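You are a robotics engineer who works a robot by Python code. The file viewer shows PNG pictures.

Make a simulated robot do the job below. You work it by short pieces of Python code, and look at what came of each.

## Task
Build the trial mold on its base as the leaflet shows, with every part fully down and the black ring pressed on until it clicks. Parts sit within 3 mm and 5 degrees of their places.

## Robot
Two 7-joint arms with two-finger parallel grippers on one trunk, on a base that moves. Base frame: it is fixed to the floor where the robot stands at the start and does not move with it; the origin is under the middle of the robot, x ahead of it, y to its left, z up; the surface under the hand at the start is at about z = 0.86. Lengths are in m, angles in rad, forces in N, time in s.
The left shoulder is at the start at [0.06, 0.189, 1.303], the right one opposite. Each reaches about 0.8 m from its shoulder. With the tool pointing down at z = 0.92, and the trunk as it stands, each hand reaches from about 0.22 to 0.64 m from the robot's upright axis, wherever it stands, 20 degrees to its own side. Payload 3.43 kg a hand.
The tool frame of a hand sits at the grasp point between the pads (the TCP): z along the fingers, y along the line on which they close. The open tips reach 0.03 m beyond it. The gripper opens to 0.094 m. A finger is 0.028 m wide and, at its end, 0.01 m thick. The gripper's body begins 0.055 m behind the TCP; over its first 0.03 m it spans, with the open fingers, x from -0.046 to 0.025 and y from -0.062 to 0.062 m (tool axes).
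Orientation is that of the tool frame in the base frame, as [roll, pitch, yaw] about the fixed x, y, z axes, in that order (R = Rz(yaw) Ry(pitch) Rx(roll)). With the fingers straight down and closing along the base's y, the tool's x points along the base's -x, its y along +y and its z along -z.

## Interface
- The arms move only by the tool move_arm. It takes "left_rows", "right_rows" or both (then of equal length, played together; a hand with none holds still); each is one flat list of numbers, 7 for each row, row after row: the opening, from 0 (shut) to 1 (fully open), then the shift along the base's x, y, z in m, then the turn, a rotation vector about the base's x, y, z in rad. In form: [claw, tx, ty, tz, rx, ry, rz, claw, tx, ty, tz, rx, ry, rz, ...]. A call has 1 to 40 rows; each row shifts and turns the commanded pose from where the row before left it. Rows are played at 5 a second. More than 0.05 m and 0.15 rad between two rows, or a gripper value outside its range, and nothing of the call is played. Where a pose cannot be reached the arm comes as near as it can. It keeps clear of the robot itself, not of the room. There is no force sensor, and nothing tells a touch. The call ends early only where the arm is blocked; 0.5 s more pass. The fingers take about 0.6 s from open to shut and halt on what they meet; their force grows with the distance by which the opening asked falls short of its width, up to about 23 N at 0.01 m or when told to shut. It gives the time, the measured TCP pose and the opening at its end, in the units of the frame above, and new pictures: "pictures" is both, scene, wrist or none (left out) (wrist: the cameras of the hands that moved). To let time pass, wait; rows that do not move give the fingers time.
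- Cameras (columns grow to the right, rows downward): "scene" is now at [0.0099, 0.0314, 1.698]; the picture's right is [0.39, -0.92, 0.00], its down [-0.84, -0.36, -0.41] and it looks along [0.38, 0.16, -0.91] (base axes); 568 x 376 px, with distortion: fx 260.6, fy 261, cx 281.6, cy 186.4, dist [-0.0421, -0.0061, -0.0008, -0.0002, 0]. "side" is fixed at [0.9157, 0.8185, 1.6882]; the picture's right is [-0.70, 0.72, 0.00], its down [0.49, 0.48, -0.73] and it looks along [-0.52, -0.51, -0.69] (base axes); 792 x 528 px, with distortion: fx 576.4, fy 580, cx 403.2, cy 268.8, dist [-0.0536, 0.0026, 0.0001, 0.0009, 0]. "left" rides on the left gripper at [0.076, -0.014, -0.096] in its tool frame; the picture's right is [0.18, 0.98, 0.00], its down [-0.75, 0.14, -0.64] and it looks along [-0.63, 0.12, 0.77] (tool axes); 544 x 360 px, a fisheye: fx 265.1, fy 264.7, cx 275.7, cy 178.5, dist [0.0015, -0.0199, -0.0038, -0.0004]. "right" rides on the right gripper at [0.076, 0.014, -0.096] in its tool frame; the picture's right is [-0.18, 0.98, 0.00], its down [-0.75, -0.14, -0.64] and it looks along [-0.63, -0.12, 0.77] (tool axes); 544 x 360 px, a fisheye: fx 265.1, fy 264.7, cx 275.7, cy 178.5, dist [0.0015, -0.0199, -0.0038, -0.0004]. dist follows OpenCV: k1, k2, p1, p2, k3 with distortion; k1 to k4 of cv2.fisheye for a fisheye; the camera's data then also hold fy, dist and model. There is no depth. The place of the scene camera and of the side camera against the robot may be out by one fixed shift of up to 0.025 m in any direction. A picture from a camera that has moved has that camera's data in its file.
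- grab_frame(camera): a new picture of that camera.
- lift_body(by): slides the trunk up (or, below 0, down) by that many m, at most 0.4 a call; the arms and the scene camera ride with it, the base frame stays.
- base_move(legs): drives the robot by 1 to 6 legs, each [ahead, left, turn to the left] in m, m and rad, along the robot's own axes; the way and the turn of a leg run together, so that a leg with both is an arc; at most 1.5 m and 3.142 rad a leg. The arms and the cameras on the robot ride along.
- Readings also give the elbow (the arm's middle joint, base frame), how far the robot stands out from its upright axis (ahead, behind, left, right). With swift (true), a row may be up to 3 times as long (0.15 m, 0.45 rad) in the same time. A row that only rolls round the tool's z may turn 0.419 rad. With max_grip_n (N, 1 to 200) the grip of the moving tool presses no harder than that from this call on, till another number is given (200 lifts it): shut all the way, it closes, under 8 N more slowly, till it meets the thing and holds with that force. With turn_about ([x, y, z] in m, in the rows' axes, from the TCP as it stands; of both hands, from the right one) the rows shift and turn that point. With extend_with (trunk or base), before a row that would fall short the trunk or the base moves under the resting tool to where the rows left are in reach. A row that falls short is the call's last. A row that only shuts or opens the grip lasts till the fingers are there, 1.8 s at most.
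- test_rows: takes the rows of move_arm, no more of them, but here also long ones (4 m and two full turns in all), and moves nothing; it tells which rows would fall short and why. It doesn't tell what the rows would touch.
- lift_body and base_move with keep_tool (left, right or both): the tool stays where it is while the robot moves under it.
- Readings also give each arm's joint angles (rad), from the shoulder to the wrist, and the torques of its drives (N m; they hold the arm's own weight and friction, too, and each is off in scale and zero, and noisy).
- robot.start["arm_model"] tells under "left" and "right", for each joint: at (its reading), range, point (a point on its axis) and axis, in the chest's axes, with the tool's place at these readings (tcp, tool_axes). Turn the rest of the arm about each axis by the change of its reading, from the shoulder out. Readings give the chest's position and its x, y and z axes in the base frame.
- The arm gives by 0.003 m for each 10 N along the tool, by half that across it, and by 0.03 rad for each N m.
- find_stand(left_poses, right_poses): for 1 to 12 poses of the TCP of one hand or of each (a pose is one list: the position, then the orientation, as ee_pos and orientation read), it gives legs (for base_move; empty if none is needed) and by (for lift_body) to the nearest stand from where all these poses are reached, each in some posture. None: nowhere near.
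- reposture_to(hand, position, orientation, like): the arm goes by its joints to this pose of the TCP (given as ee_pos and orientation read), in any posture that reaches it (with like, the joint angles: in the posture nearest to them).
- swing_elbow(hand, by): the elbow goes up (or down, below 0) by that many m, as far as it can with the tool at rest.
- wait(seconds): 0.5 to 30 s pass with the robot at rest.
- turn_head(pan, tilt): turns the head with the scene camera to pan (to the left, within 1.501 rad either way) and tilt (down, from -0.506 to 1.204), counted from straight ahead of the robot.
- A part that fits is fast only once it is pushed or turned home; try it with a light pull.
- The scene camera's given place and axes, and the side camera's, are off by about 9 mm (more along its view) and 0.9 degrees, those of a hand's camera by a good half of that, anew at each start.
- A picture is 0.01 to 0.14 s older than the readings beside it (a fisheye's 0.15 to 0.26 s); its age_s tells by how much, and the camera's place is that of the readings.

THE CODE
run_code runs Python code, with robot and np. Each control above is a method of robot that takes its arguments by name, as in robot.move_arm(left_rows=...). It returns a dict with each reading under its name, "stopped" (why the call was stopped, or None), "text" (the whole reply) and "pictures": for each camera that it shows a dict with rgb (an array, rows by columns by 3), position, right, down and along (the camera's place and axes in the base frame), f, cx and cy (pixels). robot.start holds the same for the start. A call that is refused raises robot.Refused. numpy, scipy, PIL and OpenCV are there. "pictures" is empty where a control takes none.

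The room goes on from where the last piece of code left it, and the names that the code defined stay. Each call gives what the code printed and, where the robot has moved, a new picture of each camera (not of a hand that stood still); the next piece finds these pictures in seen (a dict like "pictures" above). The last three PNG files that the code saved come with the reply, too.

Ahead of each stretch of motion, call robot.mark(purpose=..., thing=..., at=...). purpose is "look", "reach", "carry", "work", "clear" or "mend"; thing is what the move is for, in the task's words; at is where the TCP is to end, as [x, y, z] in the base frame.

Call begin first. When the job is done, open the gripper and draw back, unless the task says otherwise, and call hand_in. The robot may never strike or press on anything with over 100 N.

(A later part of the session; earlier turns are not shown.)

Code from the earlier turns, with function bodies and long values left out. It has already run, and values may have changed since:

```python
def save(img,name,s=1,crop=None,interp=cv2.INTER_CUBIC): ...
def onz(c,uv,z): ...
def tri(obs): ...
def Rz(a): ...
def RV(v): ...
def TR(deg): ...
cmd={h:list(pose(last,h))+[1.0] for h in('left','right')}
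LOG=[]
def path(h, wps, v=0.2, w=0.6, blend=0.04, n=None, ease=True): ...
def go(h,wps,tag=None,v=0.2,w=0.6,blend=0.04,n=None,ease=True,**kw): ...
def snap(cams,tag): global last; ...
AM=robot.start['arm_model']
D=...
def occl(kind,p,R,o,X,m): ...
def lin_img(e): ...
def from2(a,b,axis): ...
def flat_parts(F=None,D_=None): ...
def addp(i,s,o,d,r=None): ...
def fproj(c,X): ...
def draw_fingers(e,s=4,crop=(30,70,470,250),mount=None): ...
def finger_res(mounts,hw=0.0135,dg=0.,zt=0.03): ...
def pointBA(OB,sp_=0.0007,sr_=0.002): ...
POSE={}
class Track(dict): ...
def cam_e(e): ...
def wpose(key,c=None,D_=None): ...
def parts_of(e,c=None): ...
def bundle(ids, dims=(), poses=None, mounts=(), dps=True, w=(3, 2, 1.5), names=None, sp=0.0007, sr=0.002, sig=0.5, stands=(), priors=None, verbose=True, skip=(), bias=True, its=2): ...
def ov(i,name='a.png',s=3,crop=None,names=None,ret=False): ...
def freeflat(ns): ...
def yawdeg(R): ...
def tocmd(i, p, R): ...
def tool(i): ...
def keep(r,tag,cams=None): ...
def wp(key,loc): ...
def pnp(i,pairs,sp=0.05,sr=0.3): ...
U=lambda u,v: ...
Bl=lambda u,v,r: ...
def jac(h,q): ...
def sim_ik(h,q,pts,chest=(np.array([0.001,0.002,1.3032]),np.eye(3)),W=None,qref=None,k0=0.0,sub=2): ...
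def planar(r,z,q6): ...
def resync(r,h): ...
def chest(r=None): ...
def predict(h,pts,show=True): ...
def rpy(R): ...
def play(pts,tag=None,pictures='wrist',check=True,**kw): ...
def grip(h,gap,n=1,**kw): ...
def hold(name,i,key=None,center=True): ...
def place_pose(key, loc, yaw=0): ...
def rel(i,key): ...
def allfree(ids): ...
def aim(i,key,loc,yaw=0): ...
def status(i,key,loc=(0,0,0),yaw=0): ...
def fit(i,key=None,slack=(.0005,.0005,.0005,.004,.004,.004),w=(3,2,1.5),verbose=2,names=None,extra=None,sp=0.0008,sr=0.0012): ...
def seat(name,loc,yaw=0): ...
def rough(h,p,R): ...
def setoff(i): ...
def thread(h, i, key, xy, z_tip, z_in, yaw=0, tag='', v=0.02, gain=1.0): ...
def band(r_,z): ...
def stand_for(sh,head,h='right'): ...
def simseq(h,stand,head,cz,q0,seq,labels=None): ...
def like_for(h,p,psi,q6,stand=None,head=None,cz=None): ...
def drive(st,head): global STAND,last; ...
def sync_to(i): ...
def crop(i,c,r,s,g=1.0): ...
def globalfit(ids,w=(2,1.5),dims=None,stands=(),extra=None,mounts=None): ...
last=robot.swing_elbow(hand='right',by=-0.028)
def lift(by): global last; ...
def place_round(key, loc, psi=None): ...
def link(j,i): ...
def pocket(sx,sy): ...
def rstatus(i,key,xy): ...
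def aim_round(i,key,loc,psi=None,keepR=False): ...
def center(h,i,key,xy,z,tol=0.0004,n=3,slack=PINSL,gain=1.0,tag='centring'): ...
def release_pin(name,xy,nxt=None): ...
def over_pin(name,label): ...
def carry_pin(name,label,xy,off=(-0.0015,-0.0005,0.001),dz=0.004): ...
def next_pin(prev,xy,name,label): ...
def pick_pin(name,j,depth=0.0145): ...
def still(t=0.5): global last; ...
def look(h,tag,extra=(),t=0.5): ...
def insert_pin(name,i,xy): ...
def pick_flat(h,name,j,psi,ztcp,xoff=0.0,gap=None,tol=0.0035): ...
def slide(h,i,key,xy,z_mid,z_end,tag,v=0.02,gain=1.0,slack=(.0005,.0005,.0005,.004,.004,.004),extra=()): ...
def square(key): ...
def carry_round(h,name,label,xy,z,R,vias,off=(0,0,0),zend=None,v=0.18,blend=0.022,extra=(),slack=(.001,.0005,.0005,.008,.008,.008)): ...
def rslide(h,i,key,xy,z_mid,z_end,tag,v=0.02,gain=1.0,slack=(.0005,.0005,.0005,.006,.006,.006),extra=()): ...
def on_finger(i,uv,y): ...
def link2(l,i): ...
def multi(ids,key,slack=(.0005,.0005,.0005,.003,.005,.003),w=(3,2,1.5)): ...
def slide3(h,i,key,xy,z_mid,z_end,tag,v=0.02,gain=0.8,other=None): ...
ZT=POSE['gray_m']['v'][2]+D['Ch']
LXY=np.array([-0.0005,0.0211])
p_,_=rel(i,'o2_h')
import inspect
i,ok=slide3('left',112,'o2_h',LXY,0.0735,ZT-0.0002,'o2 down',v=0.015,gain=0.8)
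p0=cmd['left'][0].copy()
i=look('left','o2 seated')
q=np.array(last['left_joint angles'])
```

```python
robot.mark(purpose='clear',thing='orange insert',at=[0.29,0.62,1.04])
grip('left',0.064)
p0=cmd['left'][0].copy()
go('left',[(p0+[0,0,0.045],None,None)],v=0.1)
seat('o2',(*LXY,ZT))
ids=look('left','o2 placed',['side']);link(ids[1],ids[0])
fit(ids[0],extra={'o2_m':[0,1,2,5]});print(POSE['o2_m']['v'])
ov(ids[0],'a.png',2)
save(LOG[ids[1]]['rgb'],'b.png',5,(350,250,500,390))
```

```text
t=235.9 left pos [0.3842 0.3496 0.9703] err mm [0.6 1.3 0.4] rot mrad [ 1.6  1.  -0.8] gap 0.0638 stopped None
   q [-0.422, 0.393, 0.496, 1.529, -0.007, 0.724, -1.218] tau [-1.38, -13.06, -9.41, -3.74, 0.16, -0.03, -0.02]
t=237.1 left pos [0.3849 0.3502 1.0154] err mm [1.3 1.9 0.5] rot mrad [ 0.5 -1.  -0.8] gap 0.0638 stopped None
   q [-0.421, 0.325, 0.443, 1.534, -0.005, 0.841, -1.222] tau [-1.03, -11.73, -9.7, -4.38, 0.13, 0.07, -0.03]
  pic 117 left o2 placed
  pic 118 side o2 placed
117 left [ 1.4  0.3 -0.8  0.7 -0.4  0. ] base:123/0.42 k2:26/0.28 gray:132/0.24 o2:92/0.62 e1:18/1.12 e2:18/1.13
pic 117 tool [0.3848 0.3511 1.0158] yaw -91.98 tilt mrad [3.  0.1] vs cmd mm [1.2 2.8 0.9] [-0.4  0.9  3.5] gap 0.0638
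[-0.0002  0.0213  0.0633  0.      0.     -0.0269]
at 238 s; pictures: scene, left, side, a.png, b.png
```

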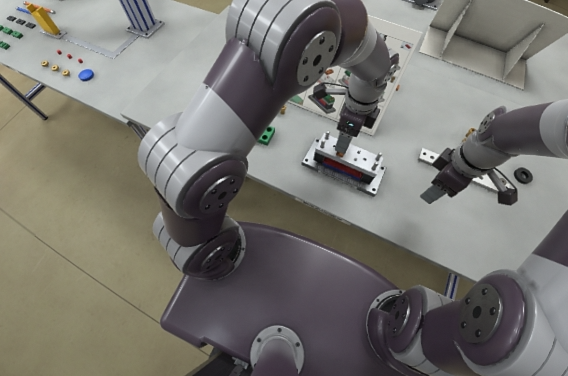

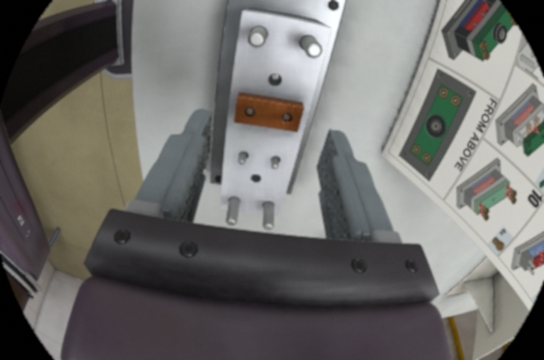

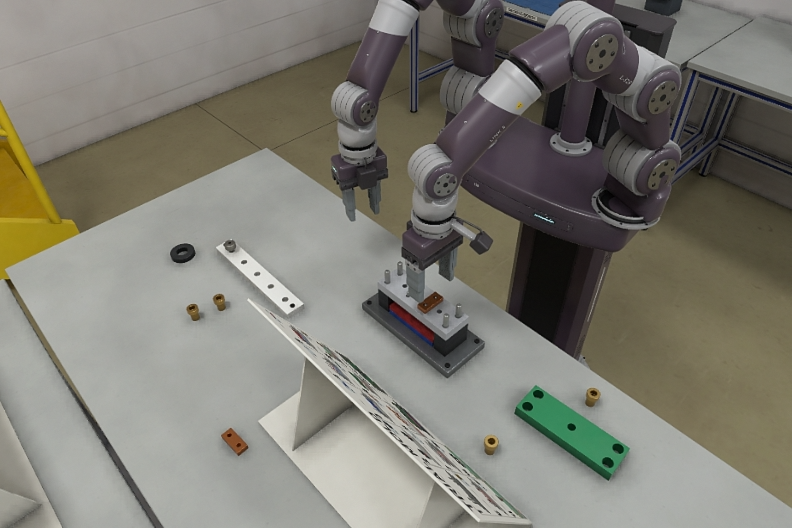

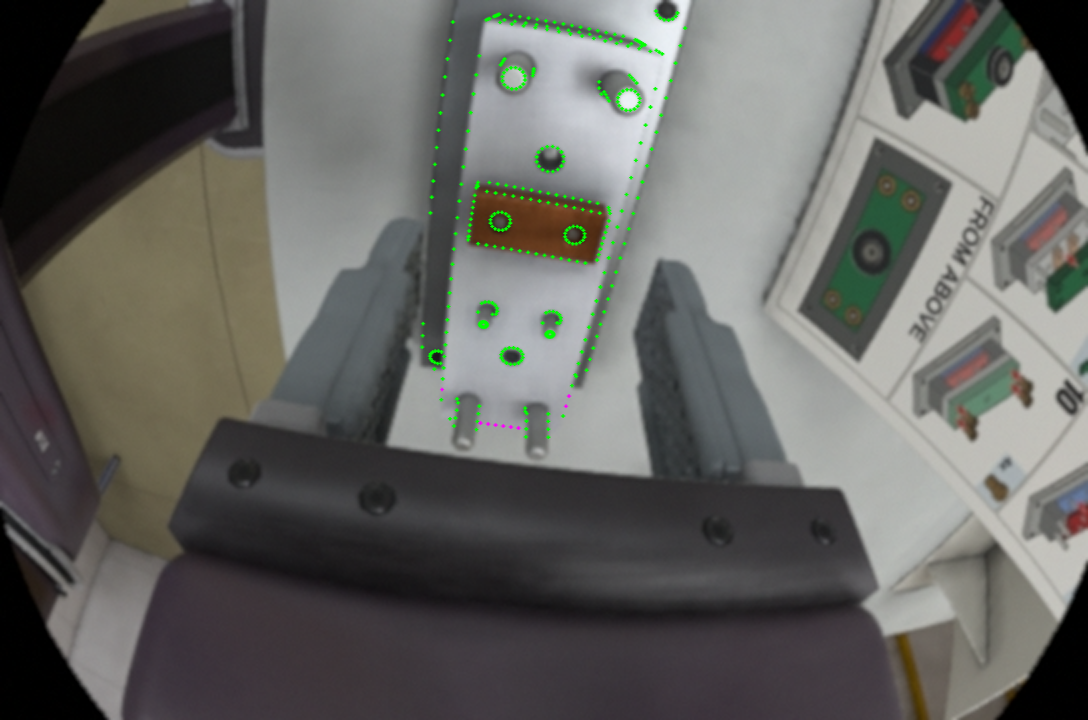

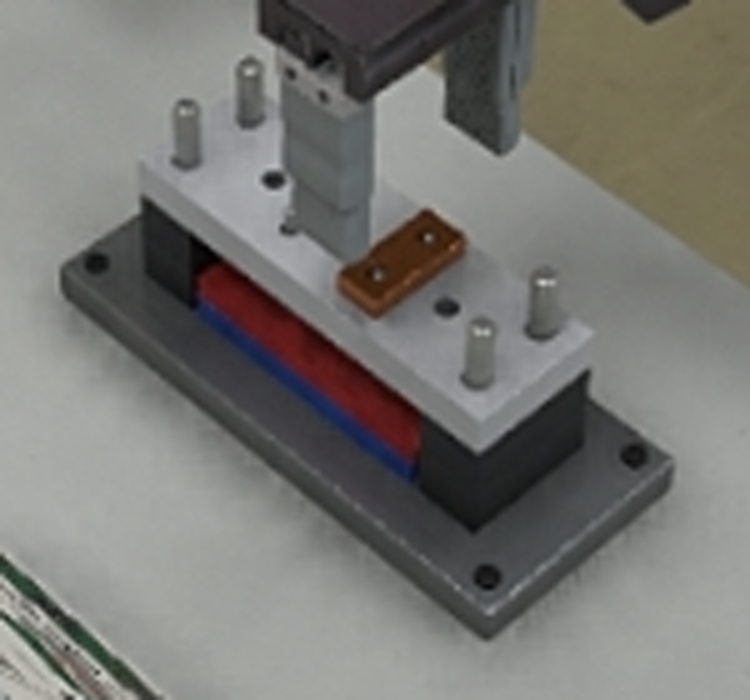

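```python
import copy
D0=dict(D);P0=copy.deepcopy(POSE)
bundle([105,106,107,108,117,118,102,103,104],dims=['oh','ox','oy','Ch','orr'],poses={'o2_m':[0,1,2,5],'o2':[0,1,5],'gray_m':[0,1,2,5]},w=(2,1.5,1.5),verbose=2)
print({k:round(D[k],4) for k in ['oh','ox','oy','Ch','orr']},POSE['o2_m']['v'],POSE['gray_m']['v'])
save(LOG[117]['rgb'],'a.png',7,(205,60,335,190))
```

```text
105 left [-0.5 -1.1 -1.   0.7  1.3 -2.5] green:91/0.18 o2:98/0.29 u4:76/0.39
106 right [-0.6 -0.6 -0.7 -1.1  1.5 -0.4] base:50/0.58 k1:21/0.32 rack:78/0.92 u1:79/0.20 u2:71/0.13
107 side [-0.  0. -0.  0. -0. -0.] base:235/0.38 k1:28/0.19 k2:43/0.25 red:54/0.34 blue:30/0.24 gray:192/0.10 green:203/0.11 o1:108/0.15 o2:111/0.12 rack:130/0.27 ring:60/0.07 u1:76/0.15 u2:77/0.15 u3:74/0.28 u4:76/0.11 e1:18/0.44 e2:18/0.64 e3:18/0.55 e4:18/0.74 spr:44/0.22
108 left [-0.8 -0.8 -1.2 -0.2  0.2  0.2] green:42/0.22 o2:97/0.29 u4:78/0.28
117 left [ 1.3  0.2 -0.8  1.5 -0.6 -0.1] base:123/0.42 k2:26/0.32 gray:136/0.23 o2:99/0.33 e1:17/1.40 e2:18/1.12
118 side [ 0.  0. -0.  0. -0.  0.] base:217/0.39 k1:28/0.21 k2:42/0.28 red:47/0.31 blue:30/0.24 gray:137/0.14 green:203/0.10 o1:108/0.17 o2:100/0.30 rack:130/0.27 ring:60/0.06 u1:76/0.16 u2:77/0.14 u3:74/0.28 u4:76/0.13 spr:44/0.25
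102 right [-0.  -1.1 -1.4 -0.1 -0.3  0.5] base:56/0.28 gray:73/0.15 e1:18/0.46 e2:18/0.40 e3:18/0.11 e4:18/0.22
103 side [ 0.  0. -0.  0. -0. -0.] base:188/0.36 k1:28/0.22 k2:43/0.25 red:52/0.31 blue:30/0.23 gray:124/0.09 green:203/0.10 o1:108/0.15 o2:111/0.11 rack:132/0.27 ring:60/0.06 u1:76/0.14 u2:77/0.14 u3:74/0.14 u4:76/0.10 e3:18/0.33 e4:18/0.69 spr:44/0.23
104 left [ 1.5  0.3 -0.5 -0.2 -1.6  0.3] base:127/0.55 k2:45/0.20 gray:135/0.30 u3:68/0.41 e3:18/0.46 e4:18/0.65
oh=8.90(0.13) ox=22.90(0.07) oy=10.01(0.07) Ch=17.22(0.13) orr=3.51(0.04)
{'oh': np.float64(0.0089), 'ox': np.float64(0.0229), 'oy': np.float64(0.01), 'Ch': np.float64(0.0172), 'orr': np.float64(0.0035)} [-0.0005  0.0208  0.063   0.      0.      0.0004] [-0.0002 -0.0007  0.0444  0.      0.     -0.0012]
at 238 s; pictures: a.png
```

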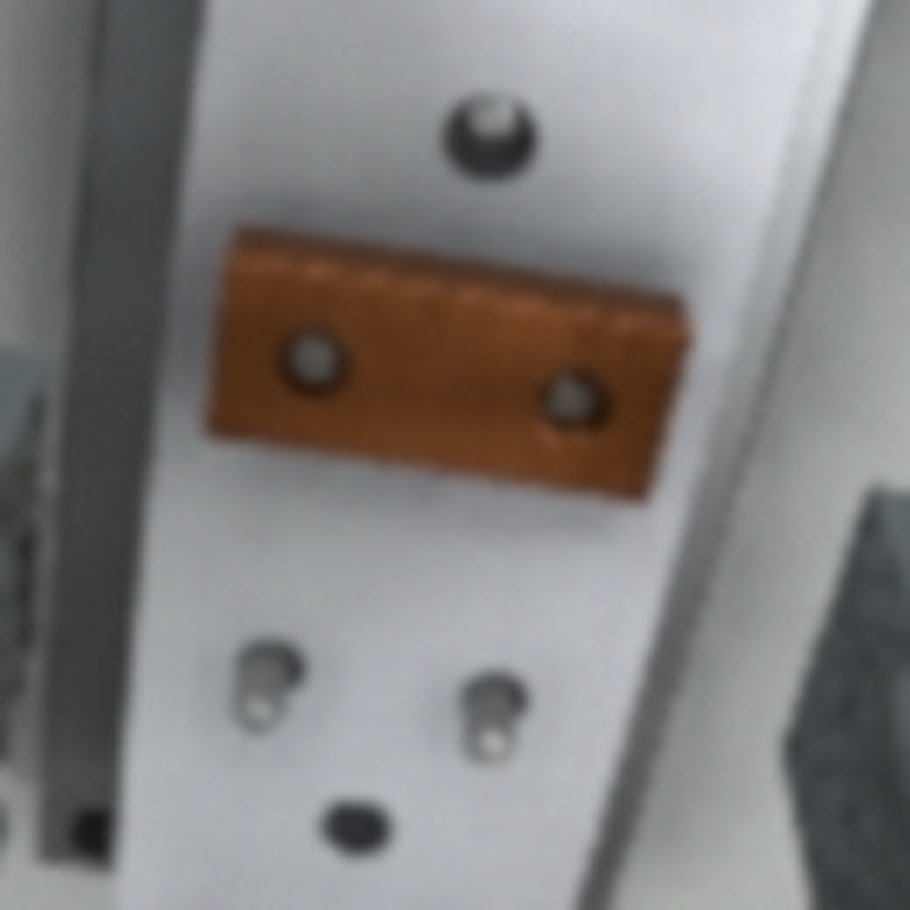

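```python
D.update(D0);POSE.update({k:v for k,v in P0.items() if k!='o2_m'})
TILT=np.radians(15);RO=RV([TILT,0,0])@TR(90.9)
o1=POSE['o1']['v'];zt=D['zt']
# lowest finger corner: tool point (+0.0135,0,0.03)
low=(RO@np.array([0.0135,0,0.03]))[2];tipc=RO@np.array([0,0,0.027])
pO=np.array([o1[0],o1[1]-tipc[1],zt+0.0012-low]);print('grasp',pO,low)
qr=np.array(last['right_joint angles'])
for cz in (1.135,1.16):
  print('cz',cz)
  q=simseq('right',(0.186,0.146),25,cz,qr,[('via',(0.74,0.17,0.99),RO),('hover',pO-RO[:,2]*0.05,RO),('grasp',pO,RO),('up',pO-RO[:,2]*0.05,RO),('back',(0.62,0.10,1.03),RV([TILT*np.sin(np.radians(50)),-TILT*np.cos(np.radians(50)),0])@TR(50))])
  RPl=Rz(np.radians(-90.9-2.2))@RO
  q=simseq('right',(0.055,0.20),20,cz,q,[('over',(0.377,0.306,1.02),RPl),('down',(0.377,0.306,0.972),RPl),('up',(0.37,0.306,1.03),RPl)])
```

```text
grasp [0.7703 0.2714 0.893 ] -0.032471400844401616
cz 1.135
via        [ 0.16  0.48  0.39  1.47  0.37  0.76 -1.57] J6 0.67..0.76 margin 0.20 err 0.0000
hover      [ 0.01  0.78  0.31  1.19  0.34  0.77 -1.39] J6 0.76..0.77 margin 0.19 err 0.0000
grasp      [-0.02  0.89  0.33  1.13  0.36  0.71 -1.4 ] J6 0.71..0.77 margin 0.19 err 0.0000
up         [ 0.01  0.78  0.31  1.19  0.34  0.77 -1.39] J6 0.71..0.77 margin 0.19 err 0.0000
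back       [ 0.21 -0.07  0.48  2.09  0.36  0.45 -0.96] J6 0.45..0.76 margin 0.20 err 0.0000
over       [-0.72  0.03  0.5   1.96 -0.44  0.57  1.47] J6 0.32..0.57 margin 0.23 err 0.0000
down       [-0.72  0.1   0.61  1.93 -0.57  0.45  1.62] J6 0.45..0.56 margin 0.35 err 0.0000
up         [-0.74  0.01  0.48  1.98 -0.43  0.6   1.47] J6 0.46..0.60 margin 0.33 err 0.0000
cz 1.16
via        [ 0.16  0.52  0.42  1.46  0.39  0.71 -1.6 ] J6 0.65..0.71 margin 0.25 err 0.0000
hover      [ 0.01  0.82  0.33  1.18  0.36  0.73 -1.41] J6 0.70..0.73 margin 0.23 err 0.0000
grasp      [-0.02  0.95  0.34  1.1   0.38  0.67 -1.42] J6 0.67..0.72 margin 0.24 err 0.0000
up         [ 0.01  0.82  0.33  1.18  0.36  0.73 -1.41] J6 0.68..0.73 margin 0.23 err 0.0000
back       [ 0.21 -0.02  0.53  2.1   0.45  0.37 -1.05] J6 0.37..0.71 margin 0.25 err 0.0000
over       [-0.72  0.08  0.54  1.96 -0.51  0.5   1.54] J6 0.20..0.50 margin 0.28 err 0.0000
down       [-0.72  0.15  0.66  1.9  -0.66  0.39  1.72] J6 0.39..0.49 margin 0.40 err 0.0000
up         [-0.74  0.06  0.51  1.99 -0.49  0.53  1.54] J6 0.40..0.53 margin 0.37 err 0.0000
at 238 s; pictures: none, as the robot has not moved
```

```python
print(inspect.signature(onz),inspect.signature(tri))
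for px in [(294.5,450),(258.5,422),(300,391)]: print(px,onz(118,px,D['zt']+0.003))
p0=cmd['left'][0].copy()
go('left',[(np.array([0.375,0.38,1.035]),None,None),(np.array([0.29,0.62,1.03]),None,0.08)],v=0.22)
robot.mark(purpose='reach',thing='second orange insert',at=[float(a) for a in pO])
drive((0.186,0.146),25)
```

```text
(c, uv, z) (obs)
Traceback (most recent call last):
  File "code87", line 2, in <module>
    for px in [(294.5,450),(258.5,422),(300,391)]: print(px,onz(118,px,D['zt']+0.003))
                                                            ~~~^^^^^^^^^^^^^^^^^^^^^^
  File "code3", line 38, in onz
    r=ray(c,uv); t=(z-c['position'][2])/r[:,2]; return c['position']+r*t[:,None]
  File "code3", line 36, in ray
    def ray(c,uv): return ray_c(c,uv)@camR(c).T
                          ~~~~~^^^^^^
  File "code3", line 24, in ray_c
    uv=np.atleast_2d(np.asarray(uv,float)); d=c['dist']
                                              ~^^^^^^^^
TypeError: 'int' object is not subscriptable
at 238 s; pictures: none, as the robot has not moved
```

```python
for px in [(294.5,450),(258.5,422),(300,391)]: print(px,onz(cam_e(LOG[118]),px,D['zt']+0.003))
p0=cmd['left'][0].copy()
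go('left',[(np.array([0.375,0.38,1.035]),None,None),(np.array([0.29,0.62,1.03]),None,0.08)],v=0.22)
robot.mark(purpose='reach',thing='second orange insert',at=[float(a) for a in pO])
drive((0.186,0.146),25)
```

```text
(294.5, 450) [[0.7111 0.3597 0.8623]]
(258.5, 422) [[0.7214 0.2768 0.8623]]
(300, 391) [[0.6351 0.2783 0.8623]]
t=240.7 left pos [0.2925 0.6222 1.0309] err mm [2.5 2.2 0.9] rot mrad [ 0.5 -2.   0.2] gap 0.08 stopped None
   q [0.349, -0.014, 0.529, 1.902, -0.005, 0.719, -1.991] tau [-1.56, -8.1, -8.11, -3.64, 0.12, -0.04, 0.01]
now [0.1897, 0.1442, 0.437] None 243.2
t=243.2 left pos [0.3851 0.5633 1.0306] err mm [-0.6  5.2  0.6] rot mrad [ 1.8 -0.3 -1.8] gap 0.08 stopped None
t=243.2 right pos [0.6157 0.1171 1.0194] err mm [-0.7  4.4 -0.6] rot mrad [ 5.   0.8 -2.1] gap 0.0396 stopped None
[0.1909, 0.1468, 1.1364] [0.9069, 0.4213, -0.0016]
at 243 s; pictures: scene, right, left, side
```

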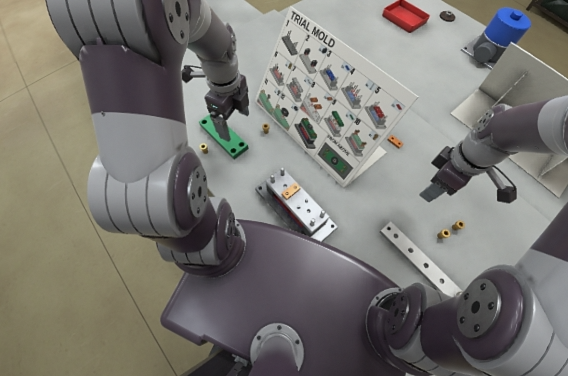

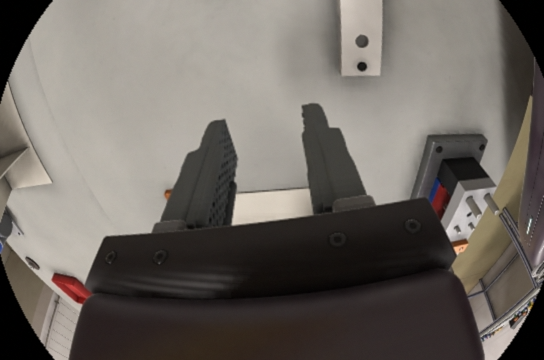

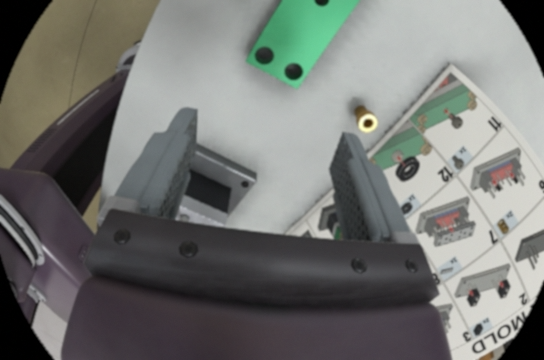

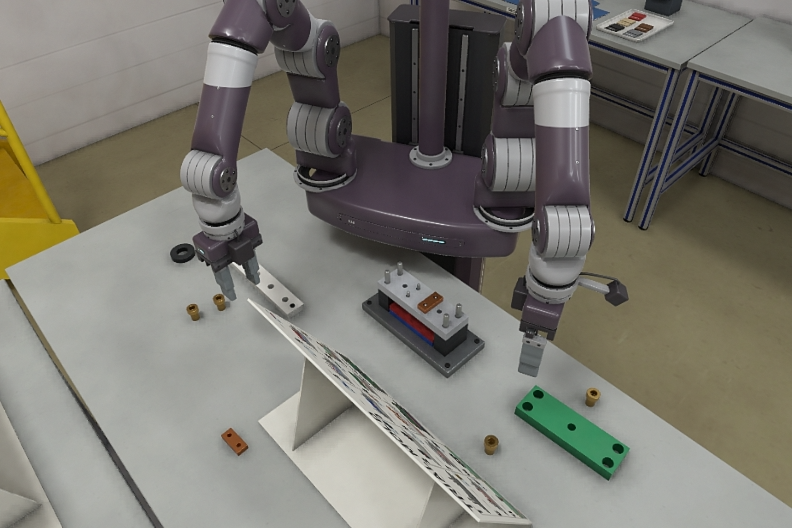

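```python
ids=snap(['right','left','side'],'stand B2')
bundle(ids[:2],w=(8,5,3,2,1.5),sp=0.002,sr=0.003,verbose=2)
for j in ids[:2]: tool(j)
ov(ids[0],'a.png',2);ov(ids[1],'b.png',2)
print({k:v for k,v in last.items() if k not in('pictures','text')})
```

```text
pic 119 right stand B2
  pic 120 left stand B2
  pic 121 side stand B2
119 right [-0.8  1.2 -0.9 -0.  -0.7 -0.7] base:77/0.40 k1:44/0.22 blue:4/0.09 rack:48/0.23
120 left [-0.7 -0.2  0.2  0.1  0.4  0.4] base:50/0.39 k2:38/0.16 gray:16/0.41 green:83/0.42 u3:76/0.28
pic 119 tool [0.6148 0.1172 1.0187] yaw 92.61 tilt mrad [1.9 1.6] vs cmd mm [-1.6  4.5 -1.3] [ 1.9  1.6 -3.4] gap 0.0396
pic 120 tool [0.3841 0.5659 1.0301] yaw -69.31 tilt mrad [3.1 0. ] vs cmd mm [-1.5  7.8  0.1] [-0.3 -0.6  1.2] gap 0.08
{'stopped': None, 'time': 243.2, 'left_ee_pos': [0.3851, 0.5633, 1.0306], 'left_orientation': [3.14, -0.005, 1.929], 'left_finger_gap': 0.08, 'left_joint angles': [0.349, -0.014, 0.529, 1.902, -0.005, 0.721, -1.991], 'left_joint torques': [-1.28, -8.38, -8.2, -3.48, 0.13, -0.02, 0.01], 'left_elbow': [0.2394, 0.4175, 1.4161], 'right_ee_pos': [0.6157, 0.1171, 1.0194], 'right_orientation': [3.141, 0.005, -1.524], 'right_finger_gap': 0.0396, 'right_joint angles': [0.063, 0.054, 0.468, 1.95, 0.005, 0.668, -1.25], 'right_joint torques': [-0.31, -9.61, -11.16, -4.83, -0.01, -0.01, -0.03], 'right_elbow': [0.4323, 0.0454, 1.4137], 'trunk travel left (down, up)': [-0.708, 0.282], 'robot x, y, heading': [0.1897, 0.1442, 0.437], 'stands out': [0.428, 0.252, 0.4, 0.301], 'chest position': [0.1909, 0.1468, 1.1364], 'chest axes': [[0.9069, 0.4213, -0.0016], [-0.4213, 0.9069, 0.0002], [0.0015, 0.0005, 1.0]], 'head pan, tilt': [0.401, 1.15]}
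at 243 s; pictures: a.png, b.png
```

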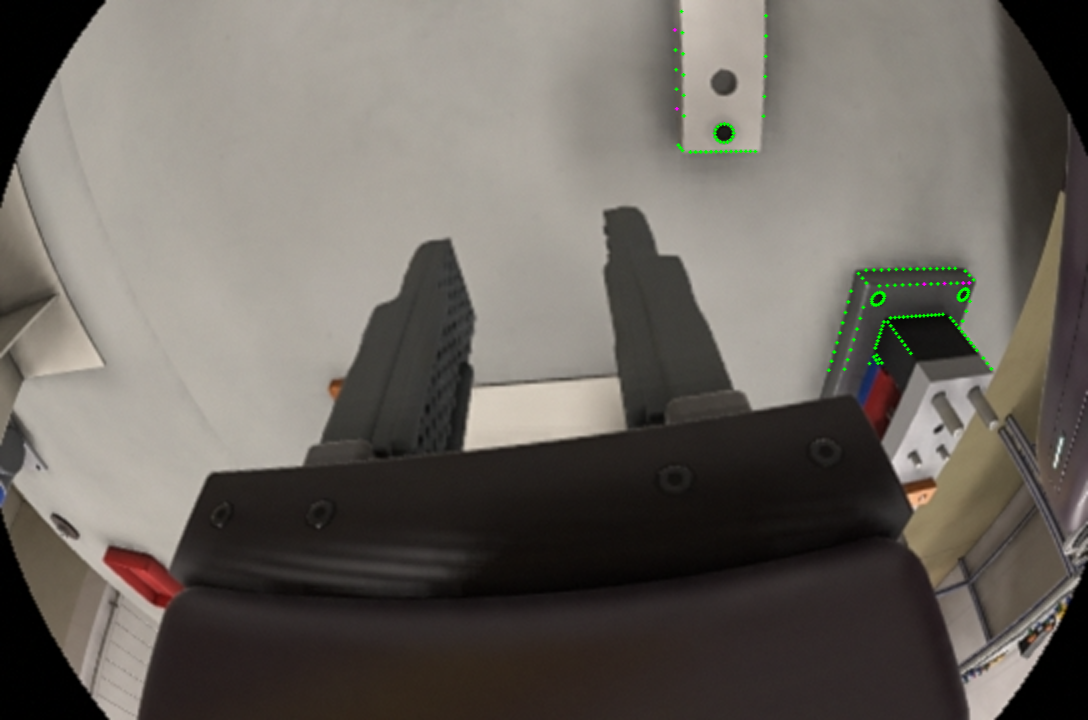

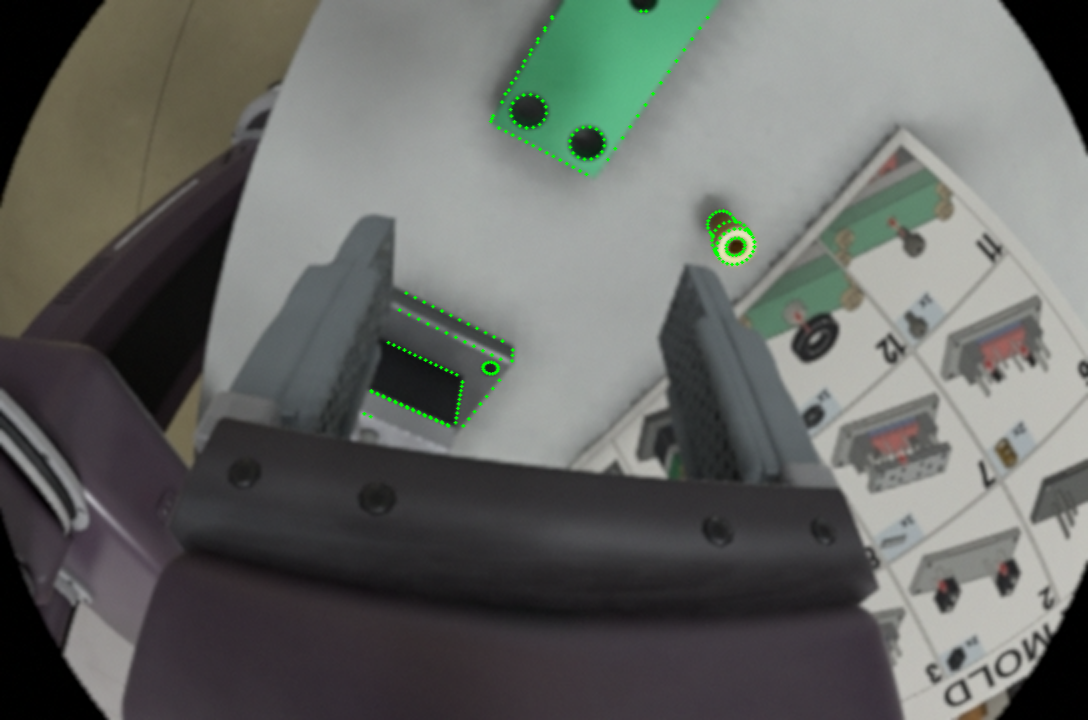

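```python
sync_to(119);sync_to(120)
def jpts(h,q,ch=None):
    m=AM[h];R=np.eye(3);t=np.zeros(3);out=[]
    for k in range(7):
        p=R@np.array(m['point'][k])+t;a=R@np.array(m['axis'][k]);out.append(p)
        Q=RV(a*(q[k]-m['at'][k]));R=Q@R;t=Q@(t-p)+p
    out.append(R@np.array(m['tcp'])+t);cp,cR=ch or chest()
    return np.array(out)@cR.T+cp
def segd(p,a,b):
    t=np.clip((p-a)@(b-a)/max(1e-12,(b-a)@(b-a)),0,1);return np.linalg.norm(p-a-t*(b-a))
hv=pO-RO[:,2]*0.05
pts=path('right',[(np.array([0.745,0.18,0.985]),RO,0.04),(hv,RO,0.04),(pO,RO,0.04)],v=0.15)
Q,m,er=predict('right',pts)
edge=[np.array([0.533,0.274,0.86])*(1-s)+np.array([0.683,0.269,1.12])*s for s in np.linspace(0,1,12)]
for q in Q[::2].tolist()+[Q[-1]]:
    J=jpts('right',q);print(J[-1].round(3),'wrist',J[5].round(3),'min dist of leaflet edge to the axes %.3f'%min(segd(e,J[k],J[k+1]) for e in edge for k in range(3,7)))
print(J.round(3))
```

```text
right end q [-0.02  0.88  0.34  1.15  0.37  0.69 -1.41] J6 min 0.67 J3 min 0.34 limit margin [2.12 0.4  0.79 0.65 2.49 0.21 1.45] err 0.0000
[0.623 0.121 1.016] wrist [0.624 0.117 1.221] min dist of leaflet edge to the axes 0.150
[0.666 0.142 1.005] wrist [0.667 0.121 1.209] min dist of leaflet edge to the axes 0.135
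[0.717 0.167 0.991] wrist [0.717 0.125 1.192] min dist of leaflet edge to the axes 0.131
[0.751 0.203 0.971] wrist [0.752 0.15  1.169] min dist of leaflet edge to the axes 0.123
[0.767 0.25  0.943] wrist [0.767 0.197 1.141] min dist of leaflet edge to the axes 0.106
[0.77  0.269 0.901] wrist [0.77  0.216 1.099] min dist of leaflet edge to the axes 0.090
[0.77  0.271 0.892] wrist [0.77  0.218 1.09 ] min dist of leaflet edge to the axes 0.086
[[ 0.325 -0.001  1.036]
 [ 0.325 -0.001  1.136]
 [ 0.435  0.053  1.238]
 [ 0.579  0.124  1.26 ]
 [ 0.655  0.162  1.222]
 [ 0.77   0.218  1.09 ]
 [ 0.77   0.236  1.022]
 [ 0.77   0.271  0.892]]
at 243 s; pictures: none, as the robot has not moved
```

```python
go('right',[(np.array([0.745,0.18,0.985]),RO,0.04),(hv,RO,0.04)],v=0.16)
ids=look('right','hover o1',['side'])
fit(ids[0],extra={'o1':[0,1,5]},w=(6,4,2,1.5));print(POSE['o1']['v'])
ov(ids[0],'a.png',2)
```

```text
t=245.5 right pos [0.7695 0.257  0.9415] err mm [-0.8 -1.4  0.2] rot mrad [-3.8  1.5 -0.1] gap 0.0396 stopped None
   q [0.009, 0.754, 0.332, 1.215, 0.346, 0.764, -1.401] tau [-0.16, -17.13, -14.45, -6.16, 0.21, -0.2, -0.04]
  pic 122 right hover o1
  pic 123 side hover o1
122 right [-0.  -0.  -0.2 -0.1  0.   0. ] o1:108/0.34
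pic 122 tool [0.7719 0.2584 0.942 ] yaw 90.90 tilt mrad [258.3   0. ] vs cmd mm [ 1.7 -0.   0.8] [-0.5  0.2 -0.5] gap 0.0396
[0.7725 0.2796 0.     0.     0.     1.5806]
at 246 s; pictures: scene, right, side, a.png
```

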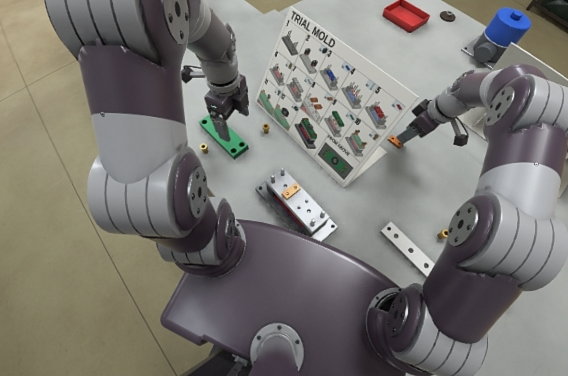

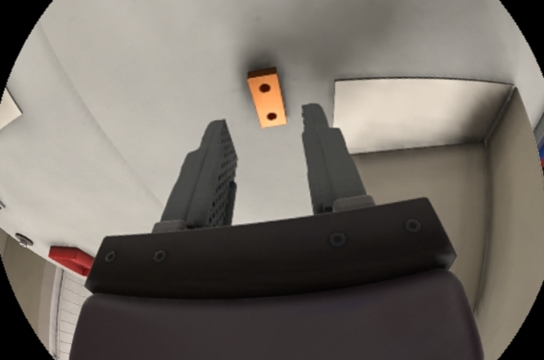

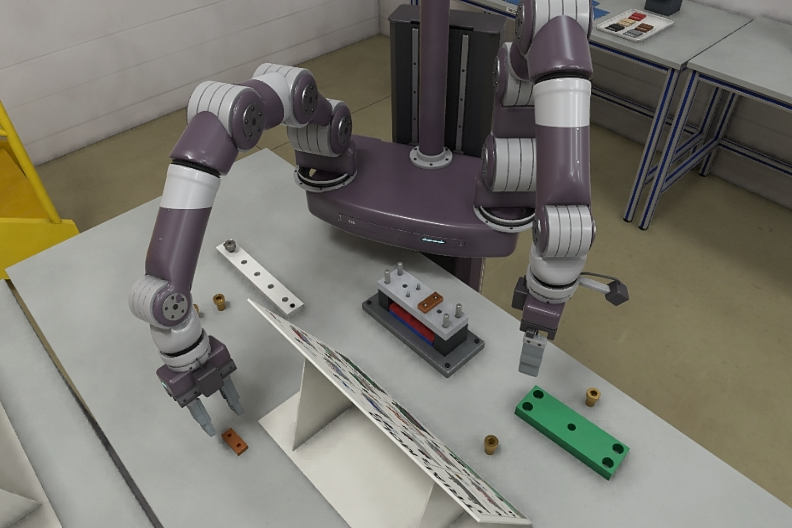

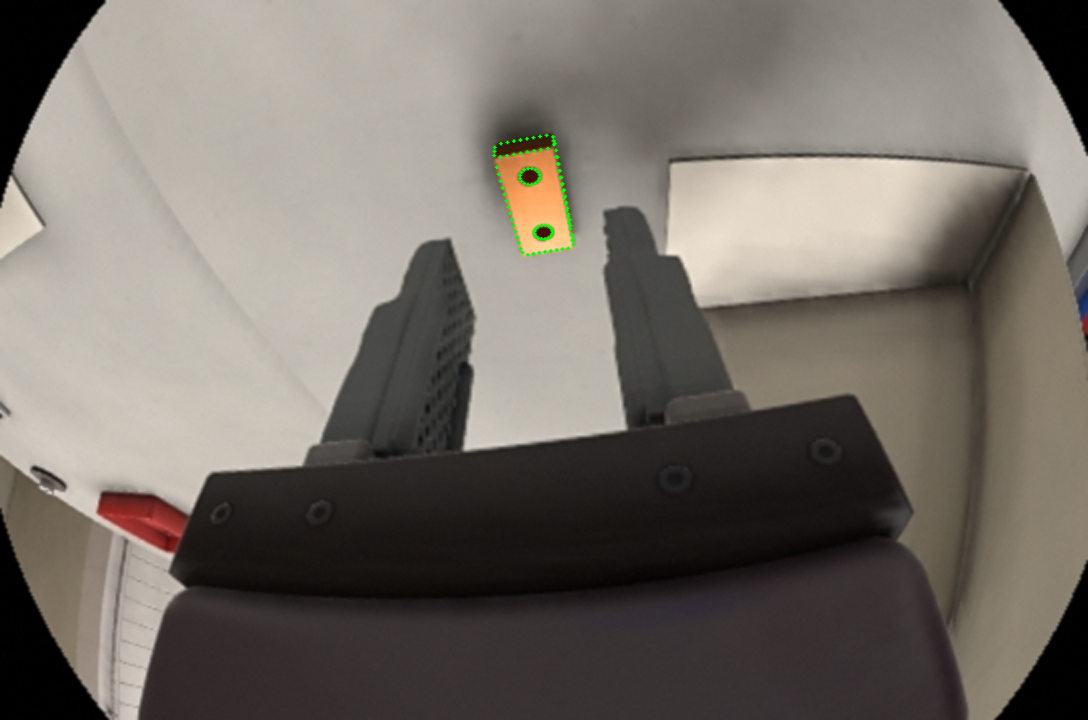

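```python
o1=POSE['o1']['v'];RO=RV([TILT,0,0])@TR(90.6)
pO=np.array([o1[0],o1[1]-tipc[1]+0.002,zt+0.0014-low])
p,_=tocmd(122,pO,RO)
go('right',[(p,None,None)],v=0.06)
i=look('right','at o1');fit(i,extra={'o1':[0,1,5]})
c=cam_e(LOG[i]);print('bottom in tool',c['tR'].T@(wp('o1',(0,0,0))-c['tp']),'lowest corner above table',(c['tp']+c['tR']@[0.0135,0,0.03])[2]-zt)
ov(i,'a.png',2)
```

```text
t=247.7 right pos [0.7699 0.2744 0.8921] err mm [-0.9 -0.3 -0.3] rot mrad [-1.8 -0.4 -0.6] gap 0.0396 stopped None
   q [-0.023, 0.871, 0.349, 1.143, 0.37, 0.695, -1.405] tau [-0.79, -18.3, -13.75, -4.97, 0.21, -0.1, 0.0]
  pic 124 right at o1
124 right [ 0.   0.  -0.2 -0.2 -0.  -0. ] o1:107/0.40
pic 124 tool [0.7694 0.2753 0.8928] yaw 90.81 tilt mrad [256.8   2.2] vs cmd mm [-1.3  0.6  0.3] [-2.1  2.7 -1.4] gap 0.0403
bottom in tool [ 0.0048 -0.001   0.0333] lowest corner above table 0.0009993161526659078
at 248 s; pictures: scene, right, side, a.png
```

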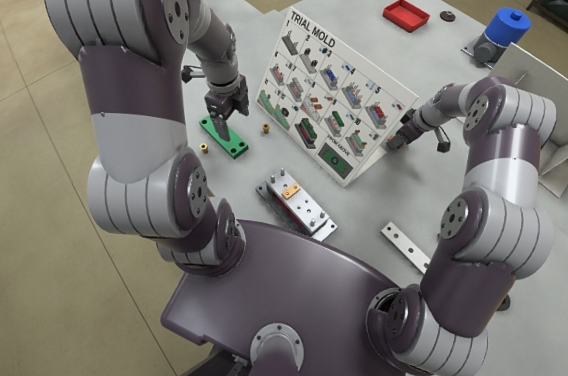

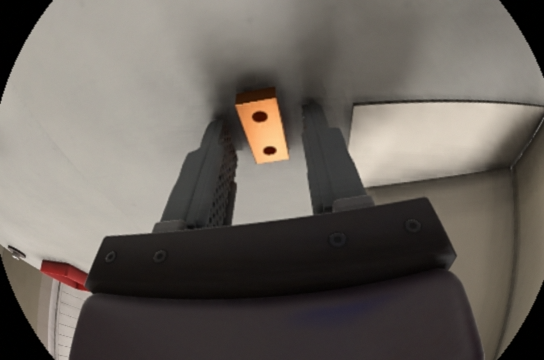

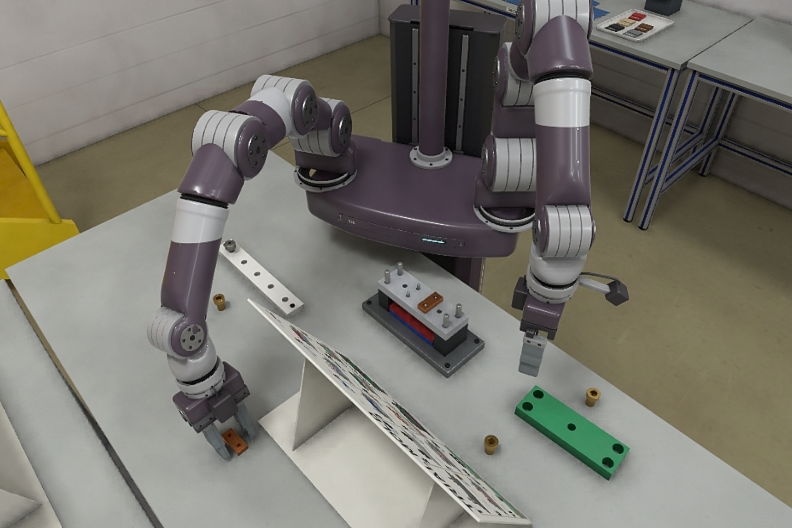

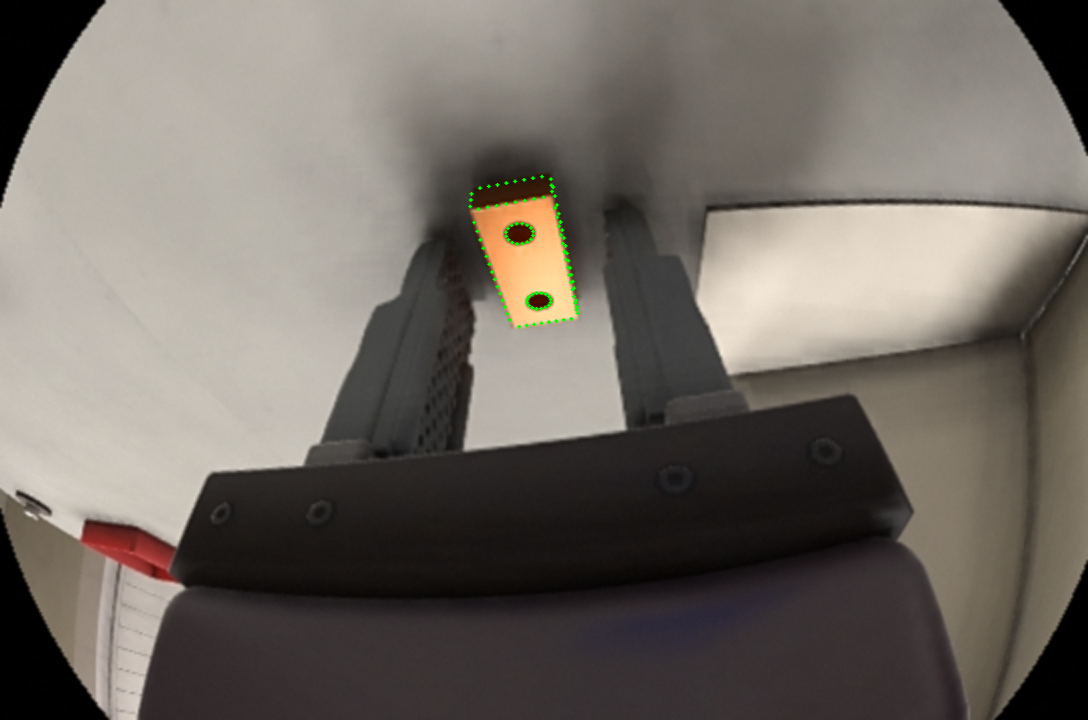

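```python
grip('right',0);hold('o1',124)
i=look('right','o1 gripped');fit(i,'o1_h',slack=(.001,.001,.001,.02,.02,.02));print(POSE['o1_h']['v'],last['right_finger_gap'])
assert 0.016<last['right_finger_gap']<0.0215
RPl=Rz(np.radians(-90.6-2.2))@RO
robot.mark(purpose='carry',thing='second orange insert',at=[0.377,0.306,0.972])
p0=cmd['right'][0].copy();R0=cmd['right'][1]
go('right',[(p0-RO[:,2]*0.05,None,None),(np.array([0.735,0.17,0.99]),None,None),(np.array([0.55,0.14,1.03]),Rz(np.radians(-60))@R0,None)],v=0.18)
i=look('right','o1 lifted');fit(i,'o1_h',slack=(.001,.001,.001,.02,.02,.02));print(POSE['o1_h']['v'])
ov(i,'a.png',2)
```

```text
t=248.7 right pos [0.7697 0.2743 0.8921] err mm [-1.1 -0.4 -0.3] rot mrad [-1.8  1.5 -0. ] gap 0.0193 stopped None
   q [-0.023, 0.871, 0.349, 1.143, 0.37, 0.696, -1.405] tau [-0.2, -17.73, -14.9, -5.94, 0.15, -0.12, -0.01]
o1_h [0.0048 0.     0.0333]
  pic 125 right o1 gripped
125 right [ 0.  0.  0.  0.  0. -0.] o1:69/0.32
pic 125 tool [0.7695 0.2752 0.893 ] yaw 90.79 tilt mrad [256.4   3.4] vs cmd mm [-1.2  0.6  0.6] [-2.5  3.9 -1.4] gap 0.0193
[ 0.0048 -0.0002  0.0332  0.0007 -0.0059 -0.0024] 0.0193
t=253.0 right pos [0.5491 0.139  1.0302] err mm [-0.9 -1.   0.2] rot mrad [2.8 0.2 4.4] gap 0.0193 stopped None
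   q [-0.11, -0.169, 0.393, 2.377, -0.009, 0.278, 0.01] tau [-0.09, -4.72, -8.92, -5.28, 0.07, -0.43, -0.03]
  pic 126 right o1 lifted
126 right [-0.5 -0.5 -1.  -0.3  0.2 -0.1] base:53/0.41 k2:15/0.16 red:39/0.62 blue:19/0.14 o1:70/0.31 rack:21/0.34 u1:78/0.17 u2:78/0.15 u3:79/0.17
pic 126 tool [0.5496 0.1396 1.0298] yaw 31.18 tilt mrad [ 133.9 -224.2] vs cmd mm [-0.4 -0.4 -0.2] [ 3.5 -0.7  5. ] gap 0.0193
[ 0.005  -0.0002  0.033   0.0076 -0.0012  0.0012]
at 253 s; pictures: scene, right, side, a.png
```

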